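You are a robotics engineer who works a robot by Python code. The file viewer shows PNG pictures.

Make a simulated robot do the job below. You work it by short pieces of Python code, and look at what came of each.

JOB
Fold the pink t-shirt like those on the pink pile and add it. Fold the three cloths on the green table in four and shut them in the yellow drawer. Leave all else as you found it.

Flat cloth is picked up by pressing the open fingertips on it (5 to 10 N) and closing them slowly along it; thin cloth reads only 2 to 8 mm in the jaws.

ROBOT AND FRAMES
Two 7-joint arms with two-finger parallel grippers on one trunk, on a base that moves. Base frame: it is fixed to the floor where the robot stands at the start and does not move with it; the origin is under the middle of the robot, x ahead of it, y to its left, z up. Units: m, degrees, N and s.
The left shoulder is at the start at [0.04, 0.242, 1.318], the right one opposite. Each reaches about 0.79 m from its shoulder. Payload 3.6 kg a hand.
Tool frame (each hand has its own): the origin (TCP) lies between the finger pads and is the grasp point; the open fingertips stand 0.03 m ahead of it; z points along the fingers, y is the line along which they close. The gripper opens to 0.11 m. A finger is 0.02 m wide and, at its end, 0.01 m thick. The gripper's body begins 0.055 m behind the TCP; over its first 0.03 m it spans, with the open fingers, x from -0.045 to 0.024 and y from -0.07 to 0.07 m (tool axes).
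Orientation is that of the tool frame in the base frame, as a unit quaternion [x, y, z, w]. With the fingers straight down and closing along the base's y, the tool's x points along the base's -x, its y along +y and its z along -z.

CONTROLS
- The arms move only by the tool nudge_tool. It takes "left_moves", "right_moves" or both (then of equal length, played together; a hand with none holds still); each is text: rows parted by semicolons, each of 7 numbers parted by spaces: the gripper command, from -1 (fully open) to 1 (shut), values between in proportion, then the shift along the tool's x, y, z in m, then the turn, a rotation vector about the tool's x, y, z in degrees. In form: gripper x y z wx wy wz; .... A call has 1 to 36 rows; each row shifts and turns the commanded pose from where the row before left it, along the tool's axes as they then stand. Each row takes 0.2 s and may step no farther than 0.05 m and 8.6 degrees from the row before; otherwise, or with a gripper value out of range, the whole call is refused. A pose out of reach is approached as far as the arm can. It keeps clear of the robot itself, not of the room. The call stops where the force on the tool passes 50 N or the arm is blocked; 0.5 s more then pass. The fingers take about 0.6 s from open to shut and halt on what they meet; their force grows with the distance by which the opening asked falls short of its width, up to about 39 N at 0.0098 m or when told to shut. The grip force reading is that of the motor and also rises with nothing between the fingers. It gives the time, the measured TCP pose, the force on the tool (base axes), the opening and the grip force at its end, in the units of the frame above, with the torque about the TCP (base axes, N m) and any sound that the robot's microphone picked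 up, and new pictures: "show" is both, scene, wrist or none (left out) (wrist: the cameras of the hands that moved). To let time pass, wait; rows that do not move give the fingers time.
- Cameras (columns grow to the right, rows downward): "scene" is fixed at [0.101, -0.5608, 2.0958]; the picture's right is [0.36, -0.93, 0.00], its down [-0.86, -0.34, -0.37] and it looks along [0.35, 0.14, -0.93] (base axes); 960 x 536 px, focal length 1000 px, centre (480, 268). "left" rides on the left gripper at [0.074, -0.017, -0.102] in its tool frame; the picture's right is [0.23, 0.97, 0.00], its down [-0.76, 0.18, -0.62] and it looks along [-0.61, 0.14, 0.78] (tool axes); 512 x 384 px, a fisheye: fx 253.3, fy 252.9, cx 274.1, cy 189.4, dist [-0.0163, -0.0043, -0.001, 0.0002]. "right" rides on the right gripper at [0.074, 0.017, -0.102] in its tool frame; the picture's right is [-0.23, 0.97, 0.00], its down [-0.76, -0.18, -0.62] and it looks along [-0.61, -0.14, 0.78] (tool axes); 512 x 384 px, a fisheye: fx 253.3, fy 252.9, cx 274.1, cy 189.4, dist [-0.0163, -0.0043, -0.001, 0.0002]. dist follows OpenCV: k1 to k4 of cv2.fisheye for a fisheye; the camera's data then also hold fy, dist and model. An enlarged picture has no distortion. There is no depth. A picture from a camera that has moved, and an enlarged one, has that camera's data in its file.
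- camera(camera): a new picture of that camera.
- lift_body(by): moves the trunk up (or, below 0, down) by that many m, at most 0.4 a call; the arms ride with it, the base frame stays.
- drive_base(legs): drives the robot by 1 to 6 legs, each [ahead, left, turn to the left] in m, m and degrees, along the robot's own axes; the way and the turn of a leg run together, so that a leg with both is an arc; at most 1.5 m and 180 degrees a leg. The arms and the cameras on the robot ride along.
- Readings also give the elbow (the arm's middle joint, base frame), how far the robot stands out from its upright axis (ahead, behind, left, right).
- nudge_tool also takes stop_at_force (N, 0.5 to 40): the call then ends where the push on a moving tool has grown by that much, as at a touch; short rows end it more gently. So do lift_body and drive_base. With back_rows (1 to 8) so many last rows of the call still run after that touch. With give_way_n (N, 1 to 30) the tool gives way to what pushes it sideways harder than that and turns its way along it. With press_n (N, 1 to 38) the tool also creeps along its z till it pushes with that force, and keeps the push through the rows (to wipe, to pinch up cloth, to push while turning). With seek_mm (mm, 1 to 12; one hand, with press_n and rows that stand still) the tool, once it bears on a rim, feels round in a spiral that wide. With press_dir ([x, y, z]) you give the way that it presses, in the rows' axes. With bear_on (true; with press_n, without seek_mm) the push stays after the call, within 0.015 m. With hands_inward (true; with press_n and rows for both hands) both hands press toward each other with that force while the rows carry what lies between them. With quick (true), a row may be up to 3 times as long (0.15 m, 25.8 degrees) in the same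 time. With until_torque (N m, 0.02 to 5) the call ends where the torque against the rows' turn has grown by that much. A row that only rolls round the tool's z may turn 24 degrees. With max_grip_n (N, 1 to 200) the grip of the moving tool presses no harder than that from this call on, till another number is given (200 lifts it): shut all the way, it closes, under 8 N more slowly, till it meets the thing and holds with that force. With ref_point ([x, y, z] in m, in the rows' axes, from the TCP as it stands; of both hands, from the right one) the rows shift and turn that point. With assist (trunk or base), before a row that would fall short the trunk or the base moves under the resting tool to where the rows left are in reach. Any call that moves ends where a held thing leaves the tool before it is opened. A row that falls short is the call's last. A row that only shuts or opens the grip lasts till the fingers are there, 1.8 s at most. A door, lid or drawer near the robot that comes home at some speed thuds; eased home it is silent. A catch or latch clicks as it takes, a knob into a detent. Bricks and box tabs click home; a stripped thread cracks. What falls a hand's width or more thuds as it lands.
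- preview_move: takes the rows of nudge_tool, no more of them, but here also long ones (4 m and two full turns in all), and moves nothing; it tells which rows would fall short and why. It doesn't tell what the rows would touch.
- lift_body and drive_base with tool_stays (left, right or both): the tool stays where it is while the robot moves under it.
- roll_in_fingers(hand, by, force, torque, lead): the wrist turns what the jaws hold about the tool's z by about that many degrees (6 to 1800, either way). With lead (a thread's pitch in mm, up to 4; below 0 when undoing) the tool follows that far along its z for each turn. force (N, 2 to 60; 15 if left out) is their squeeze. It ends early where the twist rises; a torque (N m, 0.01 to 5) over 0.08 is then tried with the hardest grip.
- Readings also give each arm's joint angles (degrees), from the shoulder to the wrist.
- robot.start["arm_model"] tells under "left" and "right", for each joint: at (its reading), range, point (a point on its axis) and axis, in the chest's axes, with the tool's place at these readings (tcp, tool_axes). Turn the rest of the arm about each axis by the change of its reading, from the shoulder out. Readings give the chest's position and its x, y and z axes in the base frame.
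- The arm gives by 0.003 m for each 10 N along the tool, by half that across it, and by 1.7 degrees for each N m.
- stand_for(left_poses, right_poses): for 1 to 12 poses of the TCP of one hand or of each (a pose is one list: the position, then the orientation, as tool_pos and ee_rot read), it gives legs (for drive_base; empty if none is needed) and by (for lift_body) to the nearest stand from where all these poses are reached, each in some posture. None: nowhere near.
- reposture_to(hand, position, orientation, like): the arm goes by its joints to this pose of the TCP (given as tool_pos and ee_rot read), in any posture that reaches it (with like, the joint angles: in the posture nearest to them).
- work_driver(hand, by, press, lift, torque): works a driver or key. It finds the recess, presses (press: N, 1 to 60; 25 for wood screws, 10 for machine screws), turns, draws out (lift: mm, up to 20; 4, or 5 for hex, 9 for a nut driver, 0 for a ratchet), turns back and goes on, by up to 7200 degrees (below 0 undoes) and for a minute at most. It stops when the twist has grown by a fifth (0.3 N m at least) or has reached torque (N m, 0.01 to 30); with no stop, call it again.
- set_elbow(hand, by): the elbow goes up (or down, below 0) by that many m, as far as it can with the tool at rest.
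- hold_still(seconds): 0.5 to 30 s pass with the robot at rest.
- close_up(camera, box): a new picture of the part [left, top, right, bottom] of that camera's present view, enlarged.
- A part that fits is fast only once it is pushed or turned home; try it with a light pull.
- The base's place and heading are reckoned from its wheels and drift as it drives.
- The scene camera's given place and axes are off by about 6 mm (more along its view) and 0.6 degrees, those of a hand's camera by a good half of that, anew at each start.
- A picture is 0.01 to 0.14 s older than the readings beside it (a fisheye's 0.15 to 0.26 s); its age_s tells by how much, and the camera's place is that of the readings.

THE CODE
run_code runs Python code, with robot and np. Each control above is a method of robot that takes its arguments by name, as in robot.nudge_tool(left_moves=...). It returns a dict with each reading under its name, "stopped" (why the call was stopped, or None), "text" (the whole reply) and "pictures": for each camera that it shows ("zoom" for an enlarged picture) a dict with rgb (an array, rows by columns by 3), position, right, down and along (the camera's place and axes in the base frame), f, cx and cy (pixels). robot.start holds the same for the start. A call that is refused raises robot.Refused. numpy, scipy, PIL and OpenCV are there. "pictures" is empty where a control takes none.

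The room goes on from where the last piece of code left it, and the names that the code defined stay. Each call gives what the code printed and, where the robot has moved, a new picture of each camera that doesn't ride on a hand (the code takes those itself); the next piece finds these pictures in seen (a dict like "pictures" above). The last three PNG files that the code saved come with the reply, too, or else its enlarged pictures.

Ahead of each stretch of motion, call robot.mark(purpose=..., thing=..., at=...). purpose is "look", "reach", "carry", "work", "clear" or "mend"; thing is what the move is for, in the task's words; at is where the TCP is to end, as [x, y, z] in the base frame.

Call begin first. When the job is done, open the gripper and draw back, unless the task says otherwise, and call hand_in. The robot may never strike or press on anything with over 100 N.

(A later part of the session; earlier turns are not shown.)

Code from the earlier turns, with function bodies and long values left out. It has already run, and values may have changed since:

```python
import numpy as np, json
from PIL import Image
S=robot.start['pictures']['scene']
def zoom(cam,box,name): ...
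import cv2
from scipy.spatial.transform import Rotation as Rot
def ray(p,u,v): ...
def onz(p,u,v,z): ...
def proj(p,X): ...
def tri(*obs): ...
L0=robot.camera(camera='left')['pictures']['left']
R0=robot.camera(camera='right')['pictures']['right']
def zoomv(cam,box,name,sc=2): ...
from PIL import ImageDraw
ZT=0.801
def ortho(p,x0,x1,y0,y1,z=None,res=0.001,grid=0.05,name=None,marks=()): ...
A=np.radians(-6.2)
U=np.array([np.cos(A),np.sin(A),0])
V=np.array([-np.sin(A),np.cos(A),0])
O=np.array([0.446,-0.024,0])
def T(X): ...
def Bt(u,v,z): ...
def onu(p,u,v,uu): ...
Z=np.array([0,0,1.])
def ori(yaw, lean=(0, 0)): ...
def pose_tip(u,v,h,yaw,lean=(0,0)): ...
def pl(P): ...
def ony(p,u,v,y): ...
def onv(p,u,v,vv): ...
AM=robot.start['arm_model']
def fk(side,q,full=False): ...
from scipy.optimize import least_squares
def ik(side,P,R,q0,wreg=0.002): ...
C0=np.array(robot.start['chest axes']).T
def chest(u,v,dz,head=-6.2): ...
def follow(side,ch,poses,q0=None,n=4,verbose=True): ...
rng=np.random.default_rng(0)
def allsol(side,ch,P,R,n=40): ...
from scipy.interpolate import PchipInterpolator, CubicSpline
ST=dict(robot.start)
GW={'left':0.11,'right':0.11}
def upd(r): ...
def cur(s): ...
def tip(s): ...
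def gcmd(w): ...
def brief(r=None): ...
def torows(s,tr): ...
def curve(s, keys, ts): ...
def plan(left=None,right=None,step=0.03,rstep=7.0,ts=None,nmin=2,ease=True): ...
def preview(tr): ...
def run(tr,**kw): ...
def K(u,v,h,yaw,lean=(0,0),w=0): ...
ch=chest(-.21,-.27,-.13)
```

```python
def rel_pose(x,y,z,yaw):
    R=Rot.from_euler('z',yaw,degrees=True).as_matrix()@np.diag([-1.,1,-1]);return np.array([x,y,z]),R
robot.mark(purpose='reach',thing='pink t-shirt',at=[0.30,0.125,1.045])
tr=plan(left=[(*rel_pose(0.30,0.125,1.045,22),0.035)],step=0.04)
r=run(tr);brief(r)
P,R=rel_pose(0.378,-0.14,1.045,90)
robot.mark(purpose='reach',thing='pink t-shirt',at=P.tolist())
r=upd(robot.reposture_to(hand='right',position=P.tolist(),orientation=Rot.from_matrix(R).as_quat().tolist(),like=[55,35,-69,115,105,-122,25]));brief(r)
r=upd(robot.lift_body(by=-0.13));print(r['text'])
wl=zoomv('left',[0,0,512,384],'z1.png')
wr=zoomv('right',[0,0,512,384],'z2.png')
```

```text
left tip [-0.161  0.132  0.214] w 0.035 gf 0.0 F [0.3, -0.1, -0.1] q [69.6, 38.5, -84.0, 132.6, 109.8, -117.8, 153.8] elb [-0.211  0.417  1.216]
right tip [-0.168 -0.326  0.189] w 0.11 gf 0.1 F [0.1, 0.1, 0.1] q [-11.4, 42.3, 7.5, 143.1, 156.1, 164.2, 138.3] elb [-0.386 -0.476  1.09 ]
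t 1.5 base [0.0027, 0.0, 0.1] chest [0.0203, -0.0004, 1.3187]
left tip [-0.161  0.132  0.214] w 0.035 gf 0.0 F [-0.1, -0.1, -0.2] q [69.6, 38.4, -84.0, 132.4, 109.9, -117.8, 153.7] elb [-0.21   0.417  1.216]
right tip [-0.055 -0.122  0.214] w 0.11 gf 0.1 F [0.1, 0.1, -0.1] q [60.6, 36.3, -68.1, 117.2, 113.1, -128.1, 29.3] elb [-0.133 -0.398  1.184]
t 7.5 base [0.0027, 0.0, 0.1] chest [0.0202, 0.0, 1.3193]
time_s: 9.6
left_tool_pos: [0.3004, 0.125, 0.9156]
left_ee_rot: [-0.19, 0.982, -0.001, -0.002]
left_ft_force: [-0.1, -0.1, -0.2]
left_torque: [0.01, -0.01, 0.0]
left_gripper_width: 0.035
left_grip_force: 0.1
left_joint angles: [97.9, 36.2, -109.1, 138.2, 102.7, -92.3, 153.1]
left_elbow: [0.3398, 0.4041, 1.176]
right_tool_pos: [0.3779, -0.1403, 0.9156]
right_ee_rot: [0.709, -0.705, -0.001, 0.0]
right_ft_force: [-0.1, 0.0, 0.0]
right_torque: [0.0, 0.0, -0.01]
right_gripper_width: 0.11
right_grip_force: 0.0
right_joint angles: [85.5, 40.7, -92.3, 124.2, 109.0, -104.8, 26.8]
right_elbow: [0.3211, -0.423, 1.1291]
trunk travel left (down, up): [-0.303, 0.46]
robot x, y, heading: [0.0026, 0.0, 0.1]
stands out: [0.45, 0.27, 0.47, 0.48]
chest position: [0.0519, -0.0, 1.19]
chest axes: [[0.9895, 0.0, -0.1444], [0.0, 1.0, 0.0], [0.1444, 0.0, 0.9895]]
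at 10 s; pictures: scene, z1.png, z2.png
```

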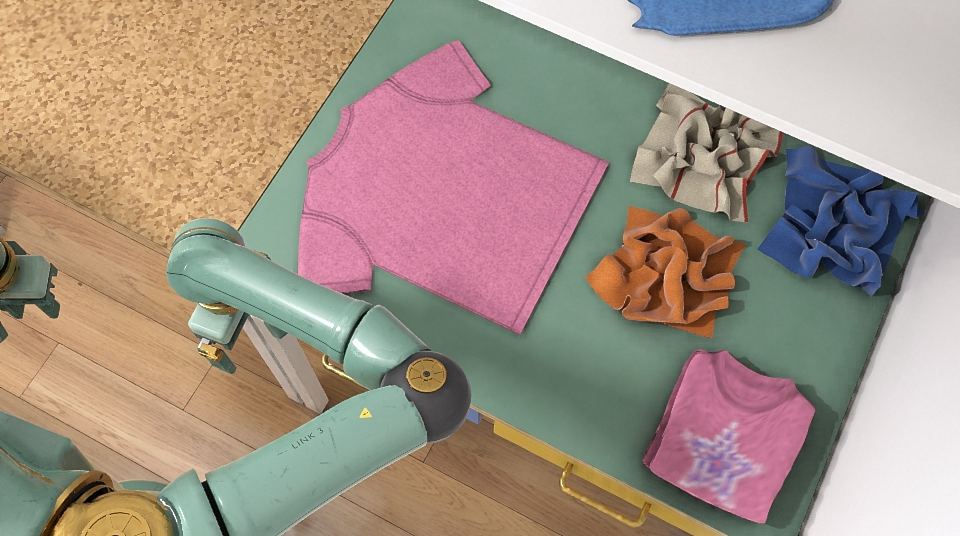

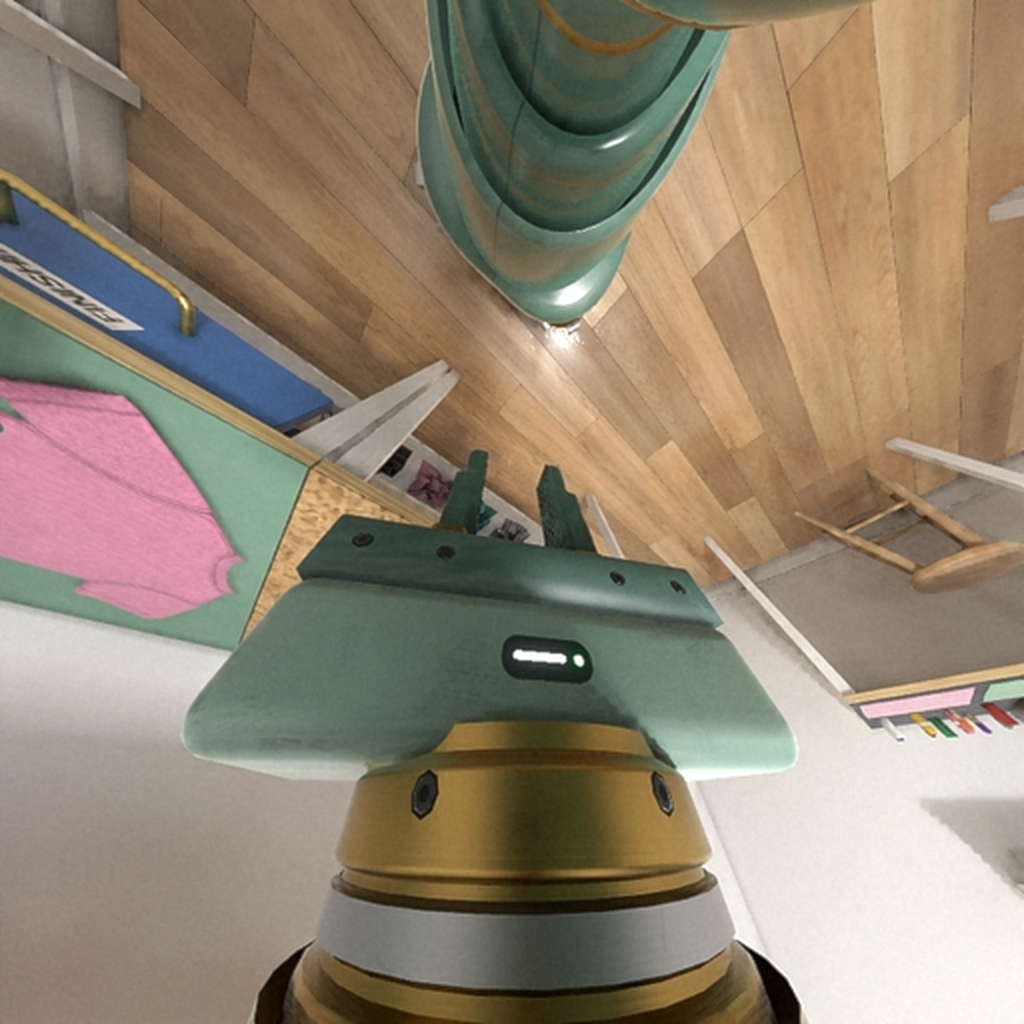

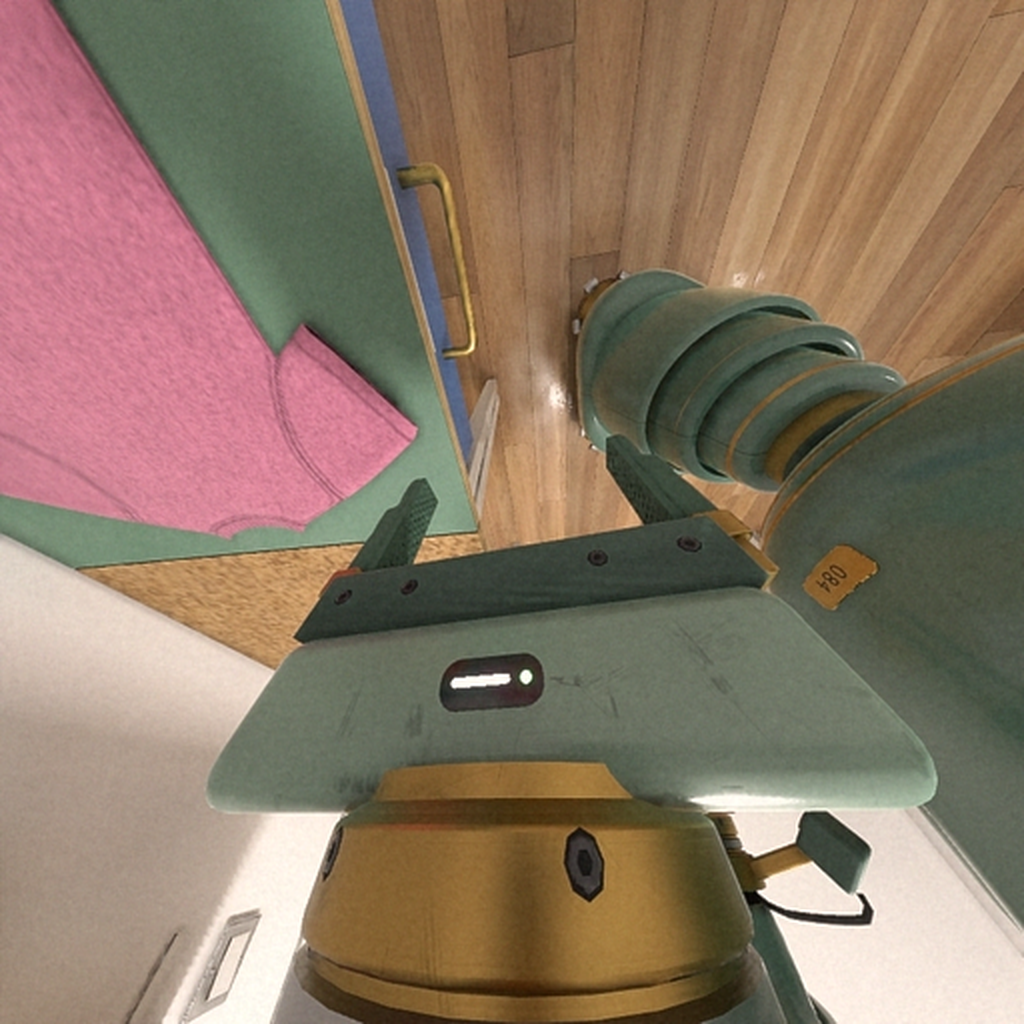

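```python
for uv in [(762,540),(790,600),(850,690),(920,815),(1020,930),(735,455),(697,455),(770,470)]:
    print(uv,ony(wr,uv[0]/2,uv[1]/2,0).round(3))
for n,uv in dict(cuffN2=(418,432),cuffN1=(303,323),pitN=(277,358),neckN=(305,528),neckF=(228,538),tabcorner=(478,531),tabfar=(76,568)).items():
    print(n,T(onz(wr,uv[0]/2,uv[1]/2,ZT+.002)))
for n,uv in dict(cuffN2=(125,396),tabcorner=(309,468),tabfar=(240,650),neckN=(243,562),neckF=(234,592)).items():
    print('L',n,T(onz(wl,uv[0]/2,uv[1]/2,ZT+.002)))
print('tri corner',tri((wr,478/2,531/2),(wl,309/2,468/2)),tri((wr,478/2,531/2),(wl,309/2,468/2),(R0,917/2,338/2),(L0,515/2,268/2)))
print('tri cuff',tri((wr,418/2,432/2),(wl,125/2,396/2)),tri((wr,418/2,432/2),(S,601/2,592/2)))
```

```text
(762, 540) [0.164 0.    0.854]
(790, 600) [0.188 0.    0.913]
(850, 690) [0.202 0.    0.971]
(920, 815) [0.219 0.    1.017]
(1020, 930) [0.217 0.    1.043]
(735, 455) [0.088 0.    0.703]
(697, 455) [0.127 0.    0.685]
(770, 470) [0.079 0.    0.75 ]
cuffN2 [ 0.029 -0.13   0.803]
cuffN1 [ 0.082 -0.213  0.803]
pitN [ 0.115 -0.196  0.803]
neckN [ 0.207 -0.032  0.803]
neckF [ 0.313 -0.028  0.803]
tabcorner [ 0.    -0.003  0.803]
tabfar [0.576 0.002 0.803]
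L cuffN2 [ 0.032 -0.129  0.803]
L tabcorner [0.004 0.005 0.803]
L tabfar [0.58  0.008 0.803]
L neckN [ 0.225 -0.026  0.803]
L neckF [ 0.322 -0.027  0.803]
tri corner (array([ 0.4504, -0.0217,  0.7992]), [0.0029, 0.0029]) (array([ 0.4489, -0.0216,  0.7999]), [0.0026, 0.0035, 0.0013, 0.0013])
tri cuff (array([ 0.4626, -0.1554,  0.8027]), [0.0012, 0.0012]) (array([ 0.4569, -0.1587,  0.812 ]), [0.0003, 0.0003])
at 10 s; pictures: none, as the robot has not moved
```

```python
def leg_to(u,v,head):
    x,y,h=ST['robot x, y, heading'];G=Bt(u,v,0);th=np.radians(head-h)
    d=Rot.from_euler('z',-(np.radians(h)+th/2)).apply([G[0]-x,G[1]-y,0])/np.sinc(th/2/np.pi)
    return [float(d[0]),float(d[1]),float(head-h)]
robot.mark(purpose='reach',thing='pink t-shirt',at=Bt(.05,-.145,.915).tolist())
r=upd(robot.drive_base(legs=[leg_to(-.255,-.27,-6.2)]));print(r['text']);brief(r)
def wide(s,name=None,sc=2):
    p=robot.close_up(camera=s,box=[0,0,512,384])['pictures']['zoom']
    if name: Image.fromarray(p['rgb']).resize((512*sc,512*sc),Image.LANCZOS).save(name)
    return p
def hc(s,name=None):
    p=robot.camera(camera=s)['pictures'][s]
    if name: Image.fromarray(p['rgb']).resize((p['rgb'].shape[1]*2,p['rgb'].shape[0]*2),Image.LANCZOS).save(name)
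    return p
cl=hc('left','z1.png');cr=hc('right','z2.png')
```

```text
time_s: 12.7
left_tool_pos: [0.4805, -0.1729, 0.9149]
left_ee_rot: [-0.137, 0.991, 0.0, -0.003]
left_ft_force: [0.1, -0.1, -0.3]
left_torque: [0.02, 0.0, 0.0]
left_gripper_width: 0.035
left_grip_force: 0.2
left_joint angles: [97.8, 36.3, -109.1, 138.3, 102.6, -92.3, 153.1]
left_elbow: [0.5491, 0.0998, 1.175]
right_tool_pos: [0.5295, -0.4457, 0.914]
right_ee_rot: [-0.669, 0.743, 0.002, -0.001]
right_ft_force: [0.3, 0.0, 0.1]
right_torque: [0.0, 0.04, 0.0]
right_gripper_width: 0.11
right_grip_force: 0.0
right_joint angles: [85.3, 40.7, -92.2, 124.1, 109.0, -104.8, 26.7]
right_elbow: [0.4411, -0.7201, 1.1279]
trunk travel left (down, up): [-0.303, 0.46]
robot x, y, heading: [0.1675, -0.2648, -6.0]
stands out: [0.45, 0.31, 0.47, 0.48]
chest position: [0.2205, -0.2711, 1.1897]
chest axes: [[0.9836, -0.1068, -0.1455], [0.108, 0.9942, 0.0003], [0.1446, -0.0161, 0.9894]]
left tip [ 0.05  -0.144  0.084] w 0.035 gf 0.2 F [0.1, -0.1, -0.3] q [97.8, 36.3, -109.1, 138.3, 102.6, -92.3, 153.1] elb [0.089 0.134 1.175]
right tip [ 0.128 -0.41   0.083] w 0.11 gf 0.0 F [0.3, 0.0, 0.1] q [85.3, 40.7, -92.2, 124.1, 109.0, -104.8, 26.7] elb [ 0.07  -0.693  1.128]
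t 12.7 base [0.1675, -0.2648, -6.0] chest [0.2205, -0.2711, 1.1897]
at 13 s; pictures: scene, z1.png, z2.png
```

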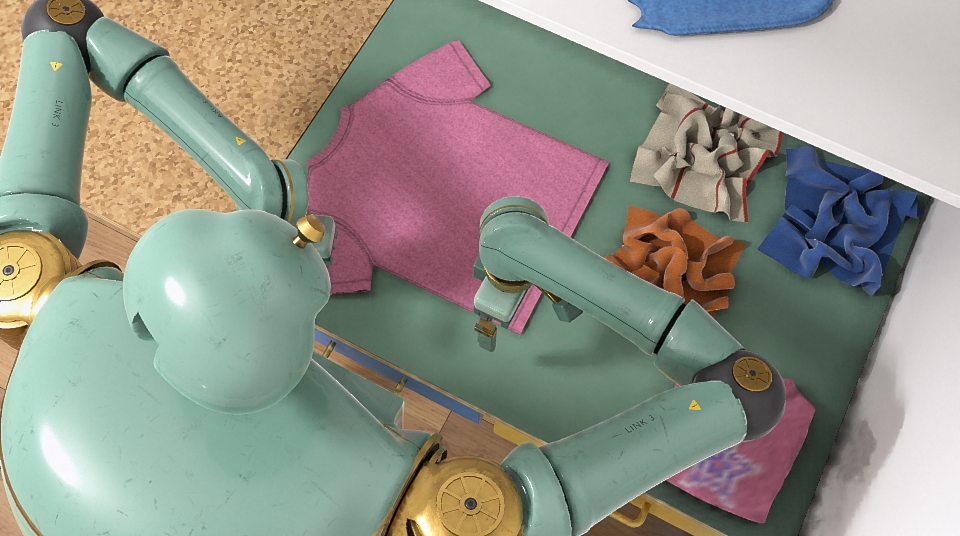

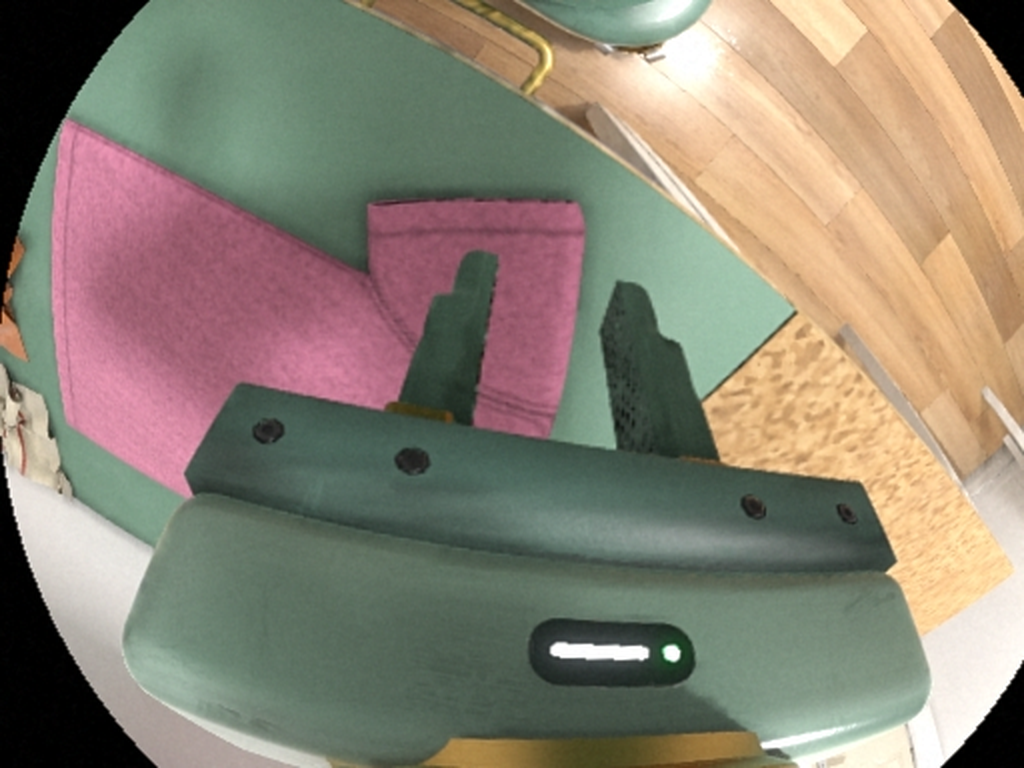

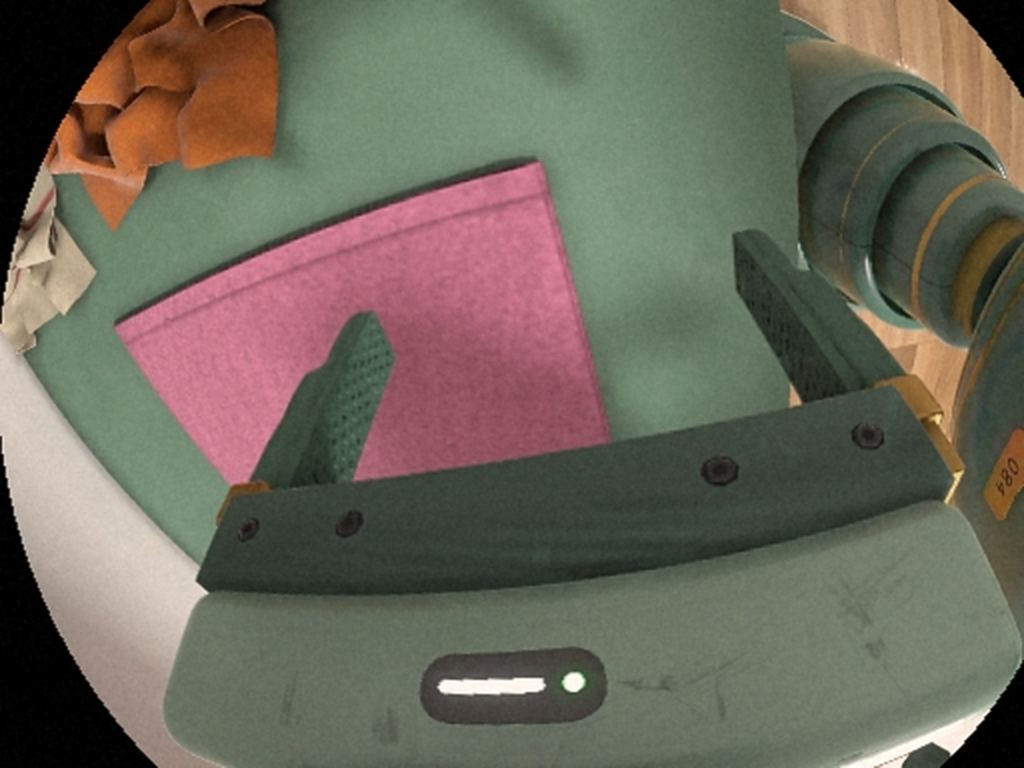

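```python
def TP(p,u,v,h=0.003,sc=2): return T(onz(p,u/sc,v/sc,ZT+h))[:2]
for n,uv in dict(cuffN2=(580,203),cuffN1=(368,204),pitN=(368,274),hemN=(67,120),hemF=(68,423),tab=(797,312),top=(552,433)).items(): print('L',n,TP(cl,*uv))
for n,uv in dict(hemN=(541,161),hemF=(116,325),side=(610,441),edge=(792,100),edge2=(798,240)).items(): print('R',n,TP(cr,*uv))
def overlay(s,p,name,extra=()):
    P,R=cur(s);w=ST[s+'_gripper_width'];sc=1024/p['rgb'].shape[1]
    I=Image.fromarray(p['rgb']).resize((1024,int(p['rgb'].shape[0]*sc)),Image.LANCZOS);d=ImageDraw.Draw(I)
    for sg in(-1,1):
        q=[P+R@np.array([x,sg*y,0.03]) for x,y in((.01,w/2),(-.01,w/2),(-.01,w/2+.01),(.01,w/2+.01),(.01,w/2))]
        d.line([tuple((proj(p,x)+.5)*sc-.5) for x in q],fill=(255,255,0),width=1)
    for X in extra:
        a=proj(p,X)*sc;d.ellipse([a[0]-4,a[1]-4,a[0]+4,a[1]+4],outline=(0,255,255))
    I.save(name)
zl=robot.close_up(camera='left',box=[215,85,345,215])['pictures']['zoom'];overlay('left',zl,'z1.png')
zr=robot.close_up(camera='right',box=[150,60,400,220])['pictures']['zoom'];overlay('right',zr,'z2.png')
```

```text
L cuffN2 [ 0.038 -0.136]
L cuffN1 [ 0.091 -0.216]
L pitN [ 0.124 -0.2  ]
L hemN [ 0.131 -0.425]
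L hemF [ 0.425 -0.424]
L tab [ 0.013 -0.009]
L top [ 0.158 -0.066]
R hemN [ 0.126 -0.433]
R hemF [ 0.416 -0.427]
R side [ 0.124 -0.265]
R edge [ 0.013 -0.445]
R edge2 [ 0.013 -0.376]
at 13 s; pictures: z1.png, z2.png
```

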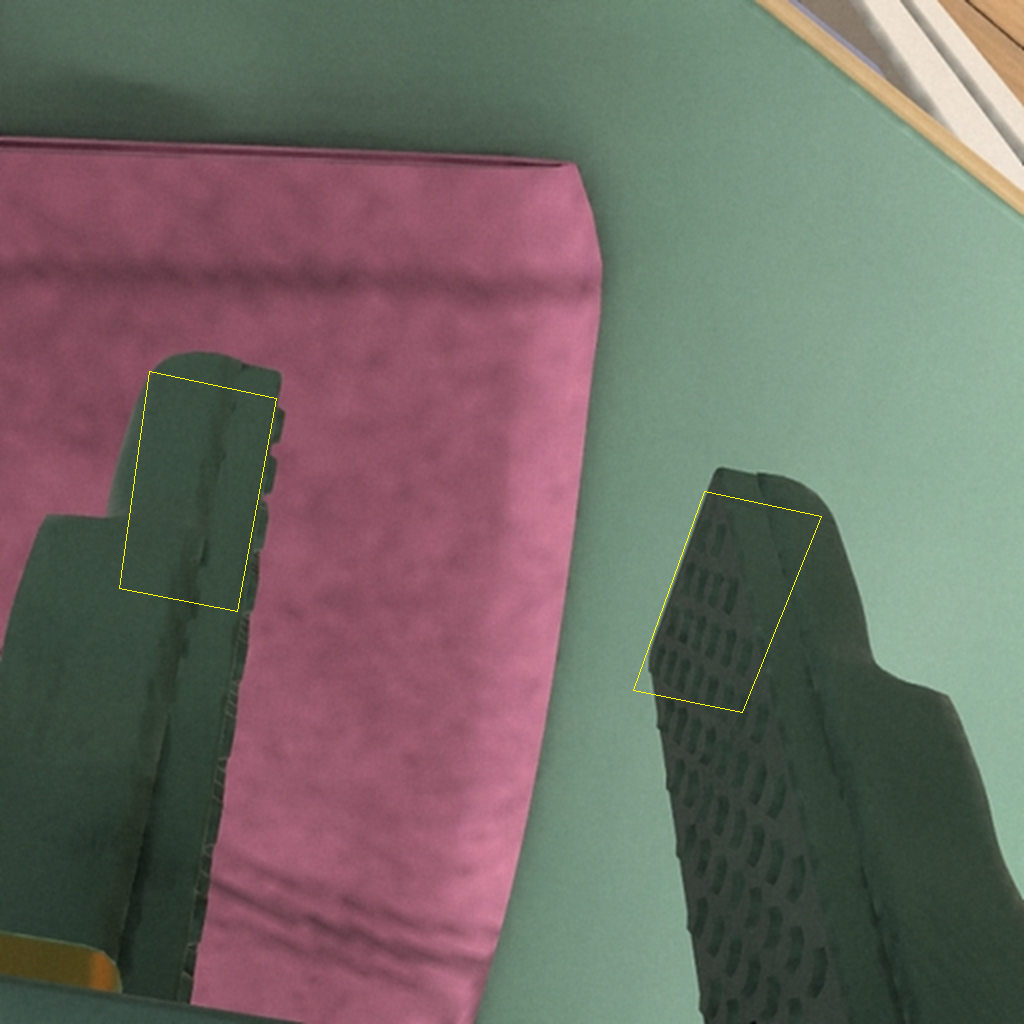

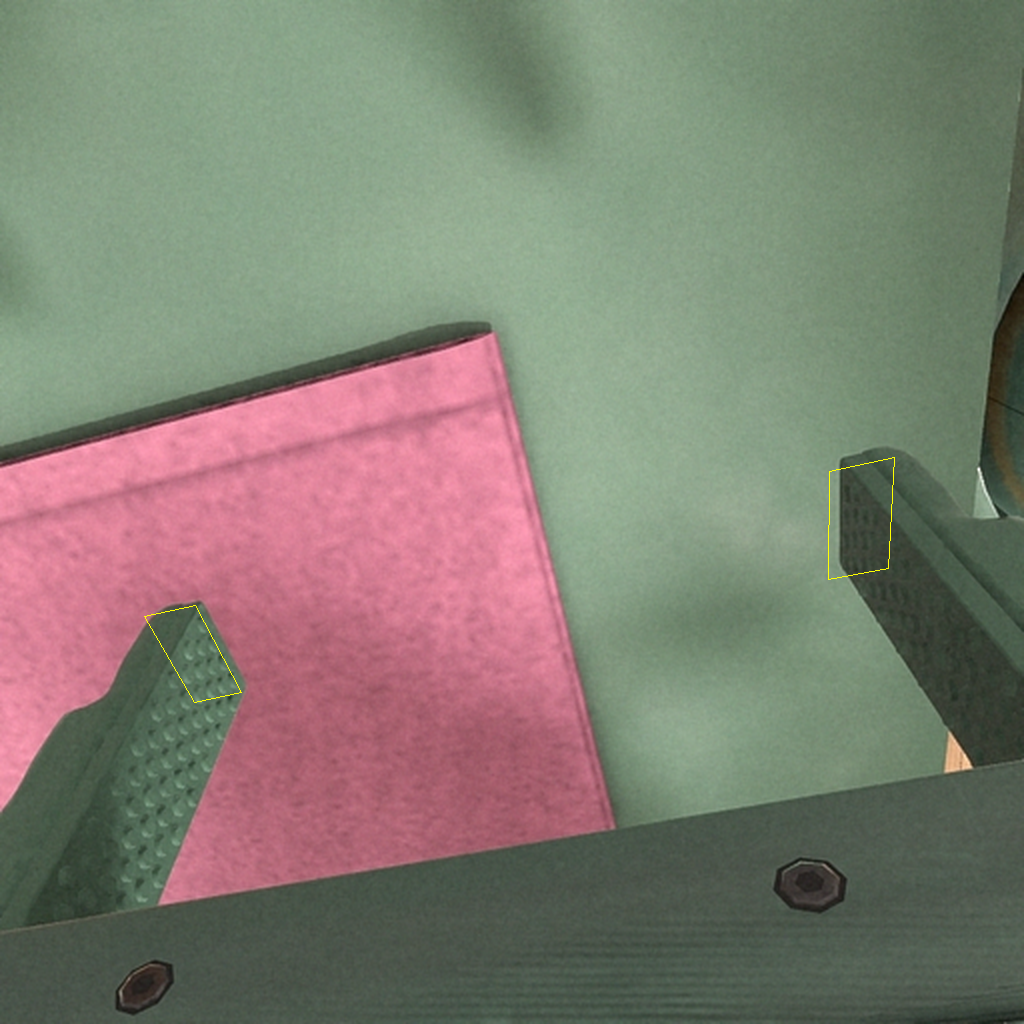

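```python
O0=O.copy();A0=A
def setframe(du,dv,dA=0):
    global O,A,U,V
    O=O+du*U+dv*V;A=A+np.radians(dA)
    U=np.array([np.cos(A),np.sin(A),0]);V=np.array([-np.sin(A),np.cos(A),0])
def SC(p):
    q=dict(p);Rz=Rot.from_euler('z',A-A0).as_matrix()
    q['position']=Rz@(np.array(p['position'])-O0)+O
    for k in('right','down','along'):q[k]=Rz@np.array(p[k])
    return q
setframe(0.010,-0.006)
def hold(ws,n):
    return {s:[(*cur(s),w)]*n for s,w in ws.items()}
robot.mark(purpose='reach',thing='pink t-shirt',at=Bt(.052,-.143,.833).tolist())
tr=plan(left=[K(.0524,-.143,.008,30,w=.035)],right=[K(.138,-.414,.008,90,w=.03)],step=0.02)
pv=preview(tr)
if 'short' not in pv['text'] or 'no row' in pv['text'].lower():
    r=run(tr);brief(r)
    r=run(hold({'left':.035,'right':.03},3),press_n=7);print(r['text']);brief(r)
    zl=robot.close_up(camera='left',box=[215,85,345,215])['pictures']['zoom'];overlay('left',zl,'z1.png')
    zr=robot.close_up(camera='right',box=[205,85,335,215])['pictures']['zoom'];overlay('right',zr,'z2.png')
```

```text
every row is in reach
left tip [ 0.052 -0.143  0.008] w 0.035 gf 0.0 F [0.0, 0.0, 0.0] q [86.7, 34.1, -113.0, 128.8, 89.0, -88.0, 156.3] elb [0.077 0.131 1.121]
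right tip [ 0.138 -0.414  0.009] w 0.03 gf 0.0 F [0.3, -0.1, -0.1] q [75.1, 39.9, -93.0, 114.9, 96.0, -98.3, 17.0] elb [ 0.048 -0.684  1.084]
t 14.3 base [0.1675, -0.2648, -6.0] chest [0.2203, -0.2706, 1.1897]
time_s: 15.2
left_tool_pos: [0.4918, -0.1788, 0.8337]
left_ee_rot: [-0.206, 0.979, -0.001, -0.001]
left_ft_force: [0.0, -0.7, 2.7]
left_mean force: [-0.1, -0.4, 0.81]
left_torque: [-0.03, -0.02, 0.0]
left_gripper_width: 0.035
left_grip_force: 0.3
left_joint angles: [85.9, 34.1, -113.2, 128.3, 88.0, -87.6, 156.0]
left_elbow: [0.5449, 0.091, 1.1172]
right_tool_pos: [0.5477, -0.4574, 0.8335]
right_ee_rot: [-0.669, 0.743, -0.002, -0.001]
right_ft_force: [-0.6, 0.3, 4.8]
right_mean force: [0.11, 0.15, 0.7]
right_torque: [-0.04, -0.06, 0.01]
right_gripper_width: 0.0297
right_grip_force: 0.1
right_joint angles: [74.2, 39.7, -93.1, 114.1, 94.8, -97.6, 16.3]
right_elbow: [0.428, -0.7139, 1.08]
left joints allow a turn about the tool's z of: [330.0, -10.0]
right joints allow a turn about the tool's z of: [150.0, -190.0]
trunk travel left (down, up): [-0.303, 0.46]
robot x, y, heading: [0.1675, -0.2648, -6.0]
stands out: [0.46, 0.31, 0.46, 0.48]
chest position: [0.2198, -0.2705, 1.1898]
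chest axes: [[0.9837, -0.1068, -0.1448], [0.1079, 0.9942, 0.0], [0.1439, -0.0156, 0.9895]]
left tip [ 0.052 -0.143  0.003] w 0.035 gf 0.3 F [0.0, -0.7, 2.7] q [85.9, 34.1, -113.2, 128.3, 88.0, -87.6, 156.0] elb [0.076 0.131 1.117]
right tip [ 0.138 -0.414  0.003] w 0.0297 gf 0.1 F [-0.6, 0.3, 4.8] q [74.2, 39.7, -93.1, 114.1, 94.8, -97.6, 16.3] elb [ 0.047 -0.682  1.08 ]
t 15.2 base [0.1675, -0.2648, -6.0] chest [0.2198, -0.2705, 1.1898]
at 15 s; pictures: scene, z1.png, z2.png
```

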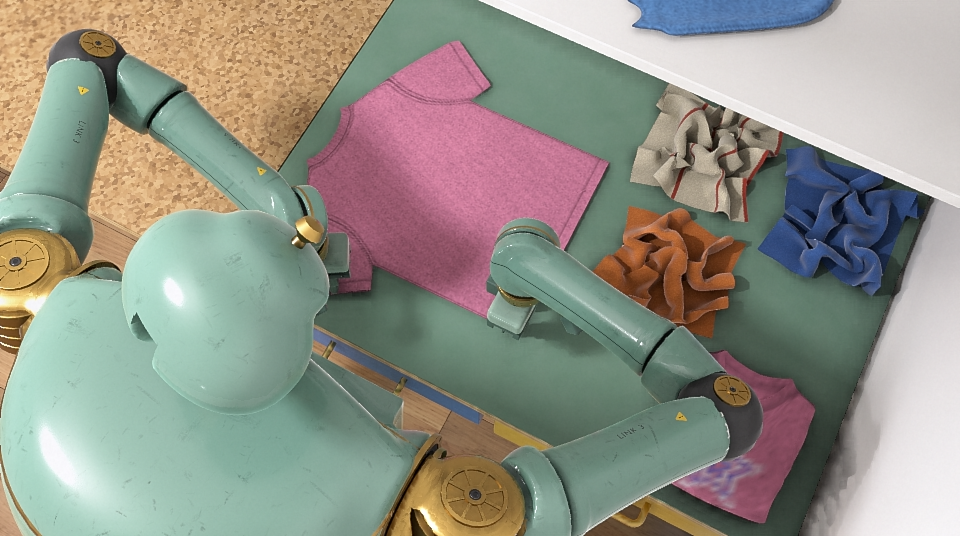

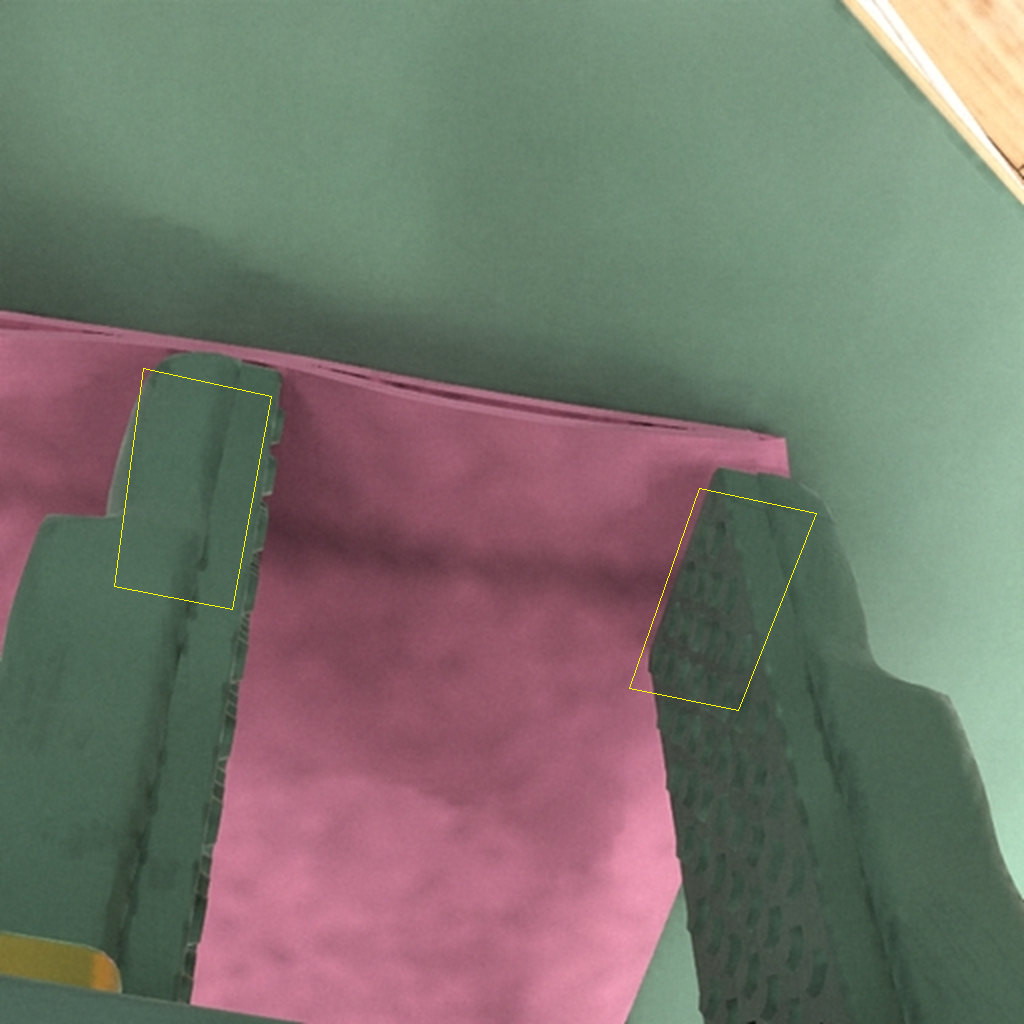

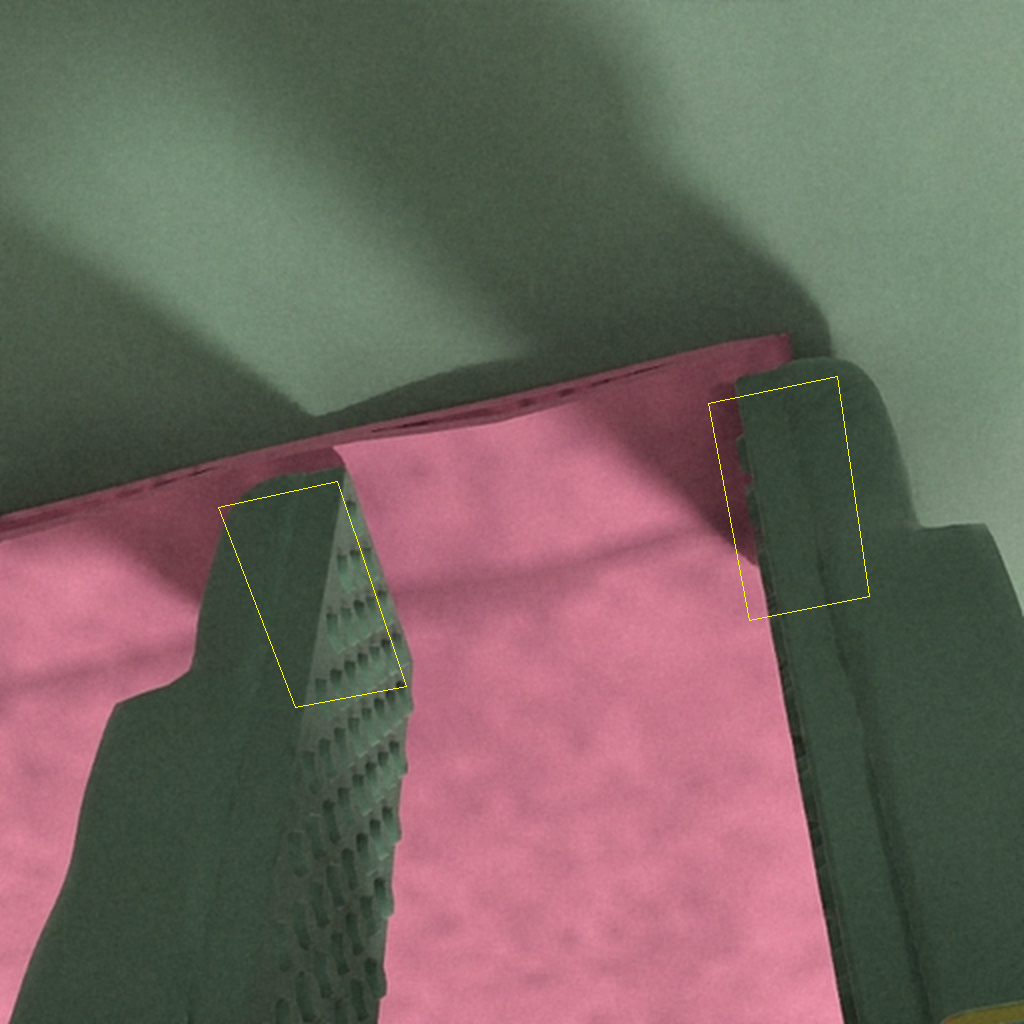

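```python
def pinch(spec,press=7,dw=0.005,lead=2,**kw):
    # spec: side -> share of the closing that the hand shifts along its y (+1: the +y finger stays still)
    n=int(np.ceil(max(GW[s] for s in spec)/dw));tr={}
    for s,sh in spec.items():
        P,R=cur(s);w0=GW[s];t=[(P,R,w0)]*lead
        y=R[:,1].copy();y[2]=0
        for k in range(1,n+1):
            w=w0*(1-k/n);t.append((P+y*sh*(w0-max(w,0.005))/2,R,w))
        t+=[t[-1]]*2;tr[s]=t
    return run(tr,press_n=press,**kw)
def fz(s,name,box=None):
    box=box or ([195,65,365,235] if s=='left' else [185,65,355,235])
    p=robot.close_up(camera=s,box=box)['pictures']['zoom'];Image.fromarray(p['rgb']).resize((768,768),Image.LANCZOS).save(name);return p
robot.mark(purpose='work',thing='pink t-shirt',at=Bt(.06,-.153,.833).tolist())
r=pinch({'left':-0.8,'right':-0.8});brief(r)
fz('left','z1.png');fz('right','z2.png')
```

```text
left tip [ 0.057 -0.153  0.003] w 0.0031 gf 39.1 F [-0.2, 1.4, 6.3] q [85.9, 31.9, -112.6, 126.5, 88.9, -87.7, 156.1] elb [0.082 0.121 1.116]
right tip [ 0.147 -0.413  0.002] w 0.0034 gf 39.3 F [-2.2, 0.3, 8.3] q [74.4, 39.1, -92.5, 112.1, 95.0, -97.2, 14.7] elb [ 0.05 -0.68  1.08]
t 18.2 base [0.1675, -0.2648, -6.0] chest [0.2193, -0.2702, 1.1897]
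at 18 s; pictures: scene, z1.png, z2.png
```

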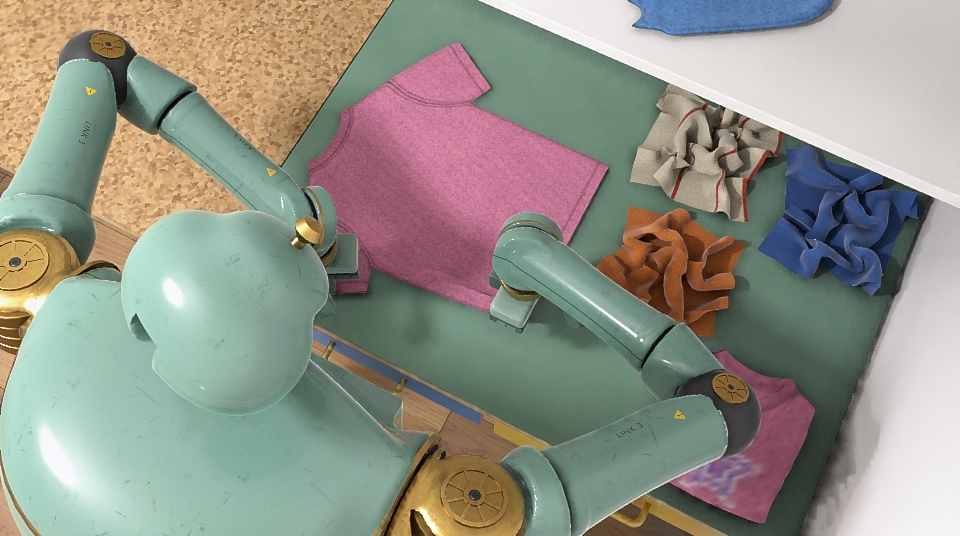

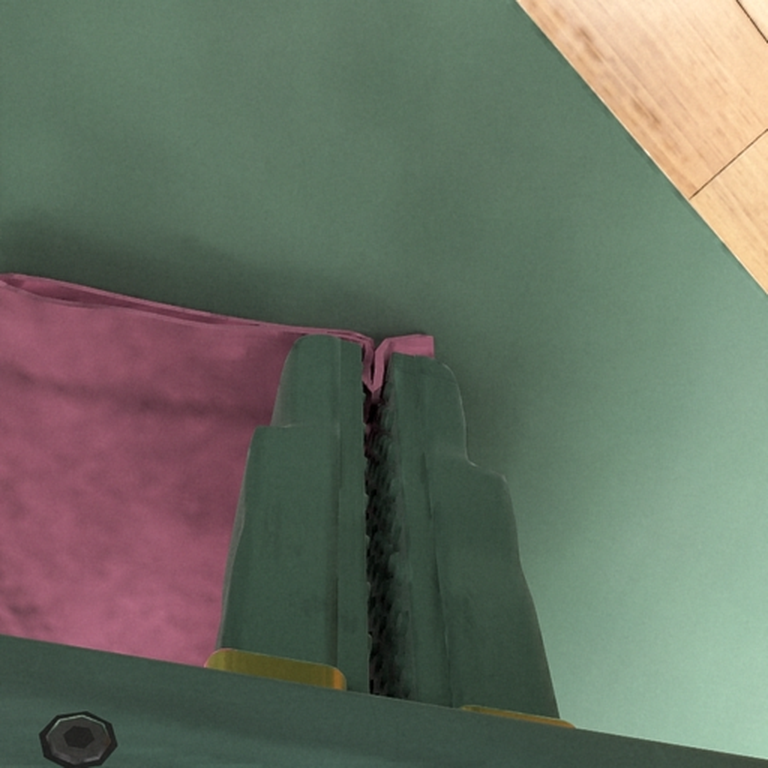

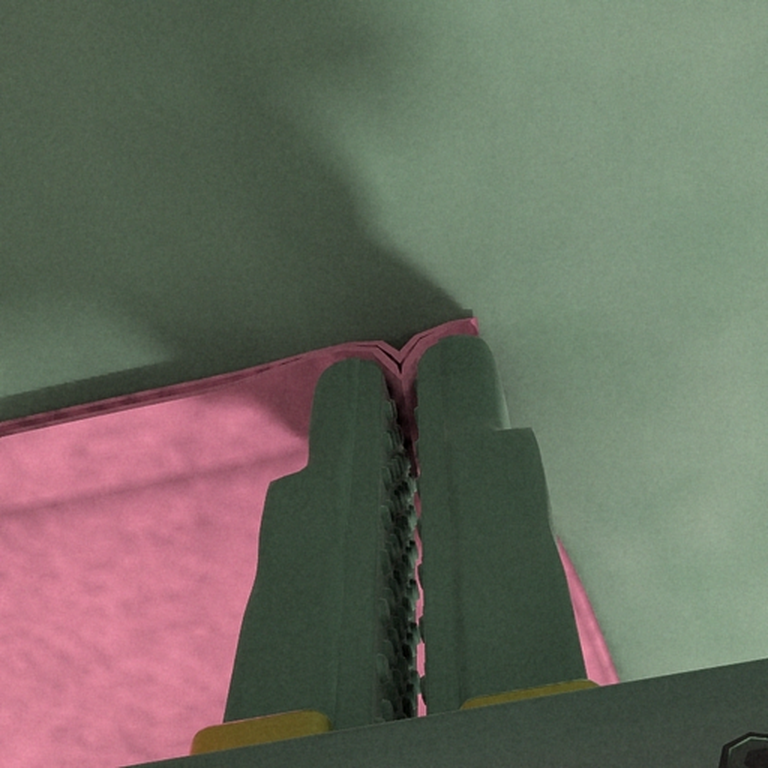

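```python
robot.mark(purpose='work',thing='pink t-shirt',at=Bt(.28,-.155,.85).tolist())
tr=plan(left=[K(.085,-.154,.062,20,(0,0)),K(.165,-.155,.108,0,(4,0)),K(.245,-.155,.085,-18,(9,-3)),K(.283,-.155,.025,-28,(12,-6))],
        right=[K(.160,-.413,.024,90,(8,0)),K(.186,-.413,.040,90,(20,0)),K(.205,-.413,.036,90,(30,0)),K(.209,-.413,.018,90,(35,0))],step=0.018)
pv=preview(tr)
if 'every row is in reach' in pv['text']:
    r=run(tr);brief(r)
    wl=wide('left','z1.png');wr=wide('right','z2.png')
```

```text
every row is in reach
left tip [ 0.284 -0.155  0.023] w 0.0031 gf 38.8 F [-0.1, 0.1, 0.0] q [85.0, 10.0, -95.8, 54.9, 122.1, -107.2, 51.8] elb [0.115 0.004 1.112]
right tip [ 0.21  -0.414  0.014] w 0.0034 gf 39.0 F [0.2, 0.2, 0.2] q [79.9, 15.5, -93.9, 51.9, 146.1, -124.9, -9.2] elb [ 0.104 -0.561  1.088]
t 22.7 base [0.1675, -0.2648, -6.0] chest [0.2206, -0.2706, 1.1896]
at 23 s; pictures: scene, z1.png, z2.png
```

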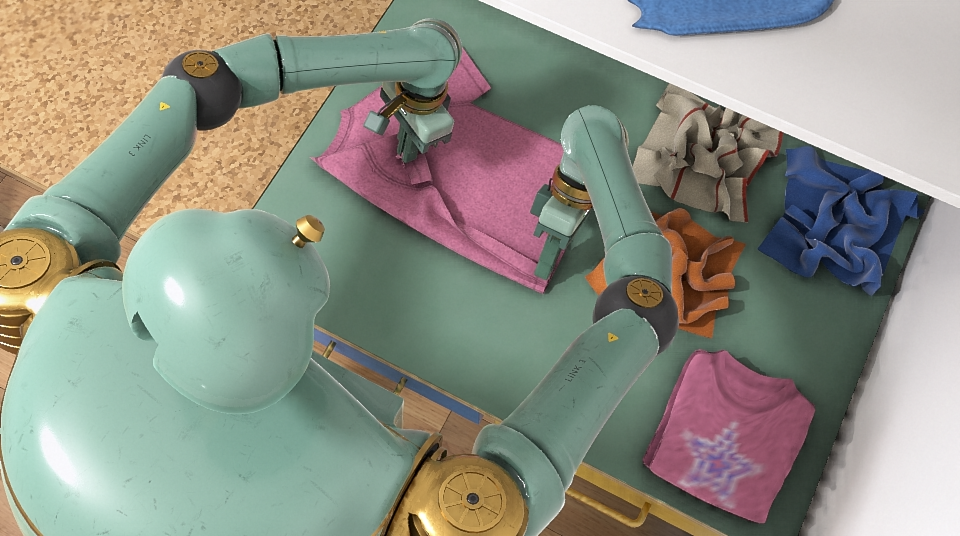

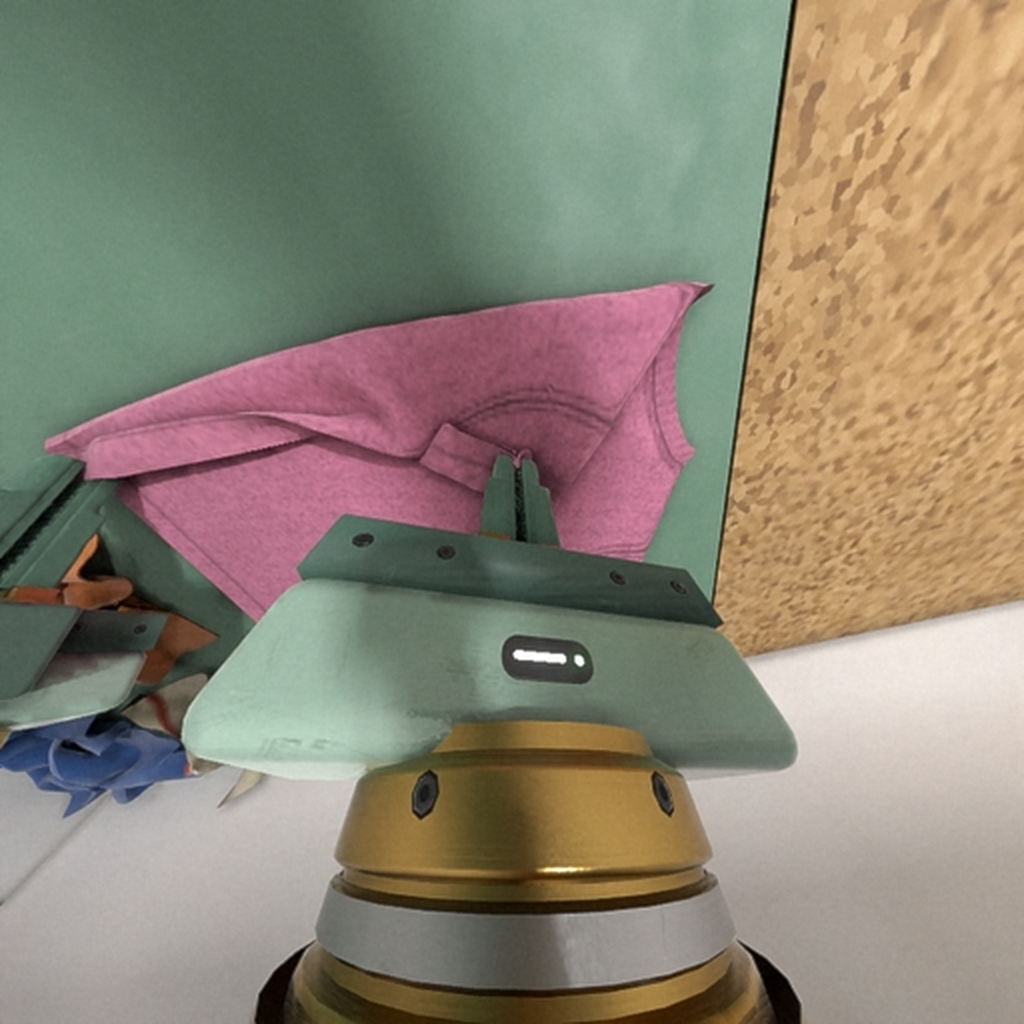

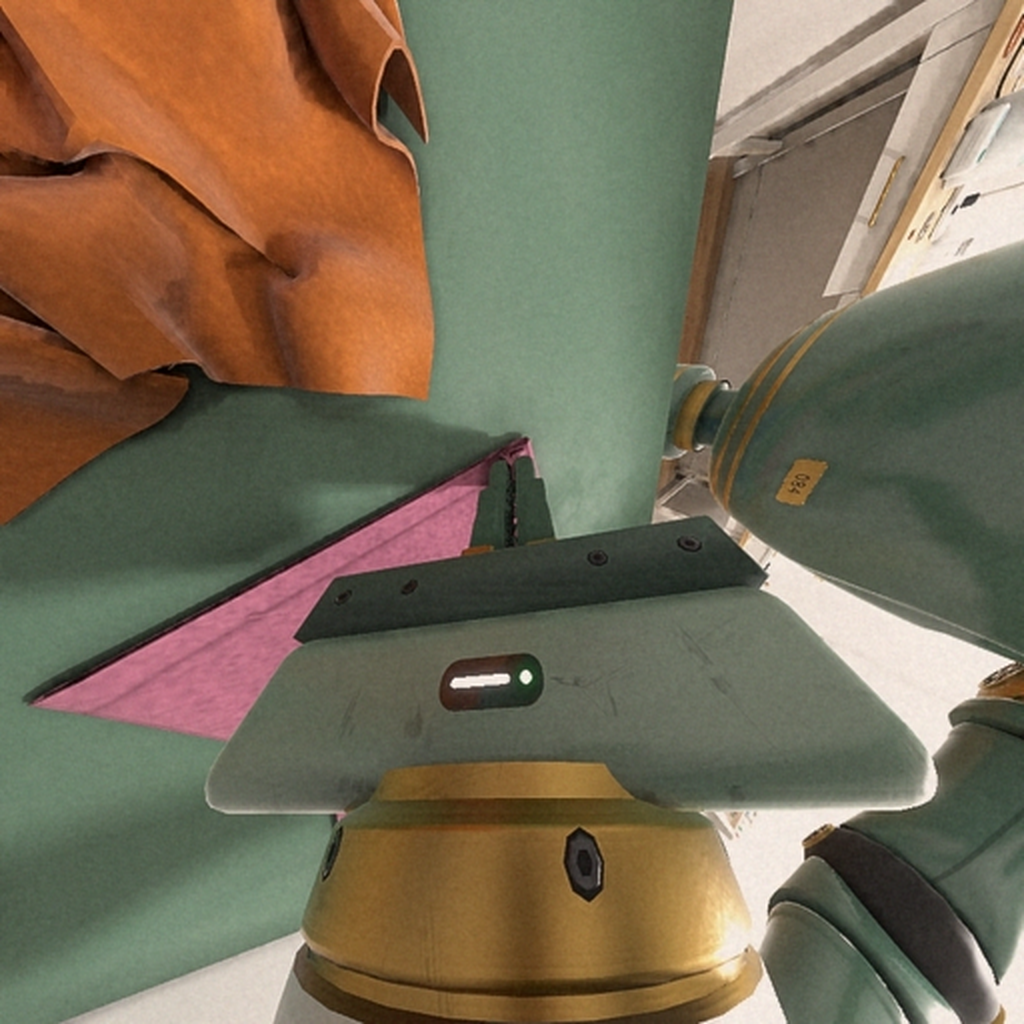

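```python
def top(p,u0,u1,v0,v1,h=0.005,res=None,grid=0.05,name=None,marks=(),lines=()):
    res=res or max(u1-u0,v1-v0)/1000
    H=int((u1-u0)/res);W=int((v1-v0)/res)
    us=u1-(np.arange(H)+.5)*res; vs=v1-(np.arange(W)+.5)*res
    X=O+us[:,None,None]*U+vs[None,:,None]*V+Z*(ZT+h)
    uv=proj(p,X).astype(np.float32)
    uv[((X-p['position'])@p['along'])<=0]=-10
    im=cv2.remap(p['rgb'],uv[...,0],uv[...,1],cv2.INTER_CUBIC)
    I=Image.fromarray(im);d=ImageDraw.Draw(I,'RGBA')
    if grid:
        for x in np.arange(np.ceil(u0/grid)*grid,u1,grid):
            r=(u1-x)/res;d.line([(0,r),(W,r)],fill=(255,255,0,70));d.text((2,r),f'{x:.2f}',fill=(255,255,0,255))
        for y in np.arange(np.ceil(v0/grid)*grid,v1,grid):
            c=(v1-y)/res;d.line([(c,0),(c,H)],fill=(255,255,0,70));d.text((c+2,2),f'{y:.2f}',fill=(255,255,0,255))
    for m in marks:
        r=(u1-m[0])/res;c=(v1-m[1])/res;d.ellipse([c-4,r-4,c+4,r+4],outline=(0,255,255,255),width=2)
    for ln in lines:
        d.line([((v1-b)/res,(u1-a)/res) for a,b in ln],fill=(0,255,255,200))
    if name:I.save(name)
    return I
def stop(u0,u1,v0,v1,name,h=0.005,**kw):
    c=np.array([proj(SC(S),Bt(a,b,ZT+h)) for a in(u0,u1) for b in(v0,v1)])
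    box=[int(max(0,c[:,0].min())),int(max(0,c[:,1].min())),int(min(960,c[:,0].max())),int(min(536,c[:,1].max()))]
    p=SC(robot.close_up(camera='scene',box=box)['pictures']['zoom'])
    top(p,u0,u1,v0,v1,h=h,name=name,**kw);return p
stop(0.1,0.52,-0.5,0.02,'z1.png',lines=[[(.182,0),(.182,-.5)]])
fz('right','z2.png');fz('left','z3.png',[60,20,460,300])
```

```text
at 23 s; pictures: z1.png, z2.png, z3.png
```

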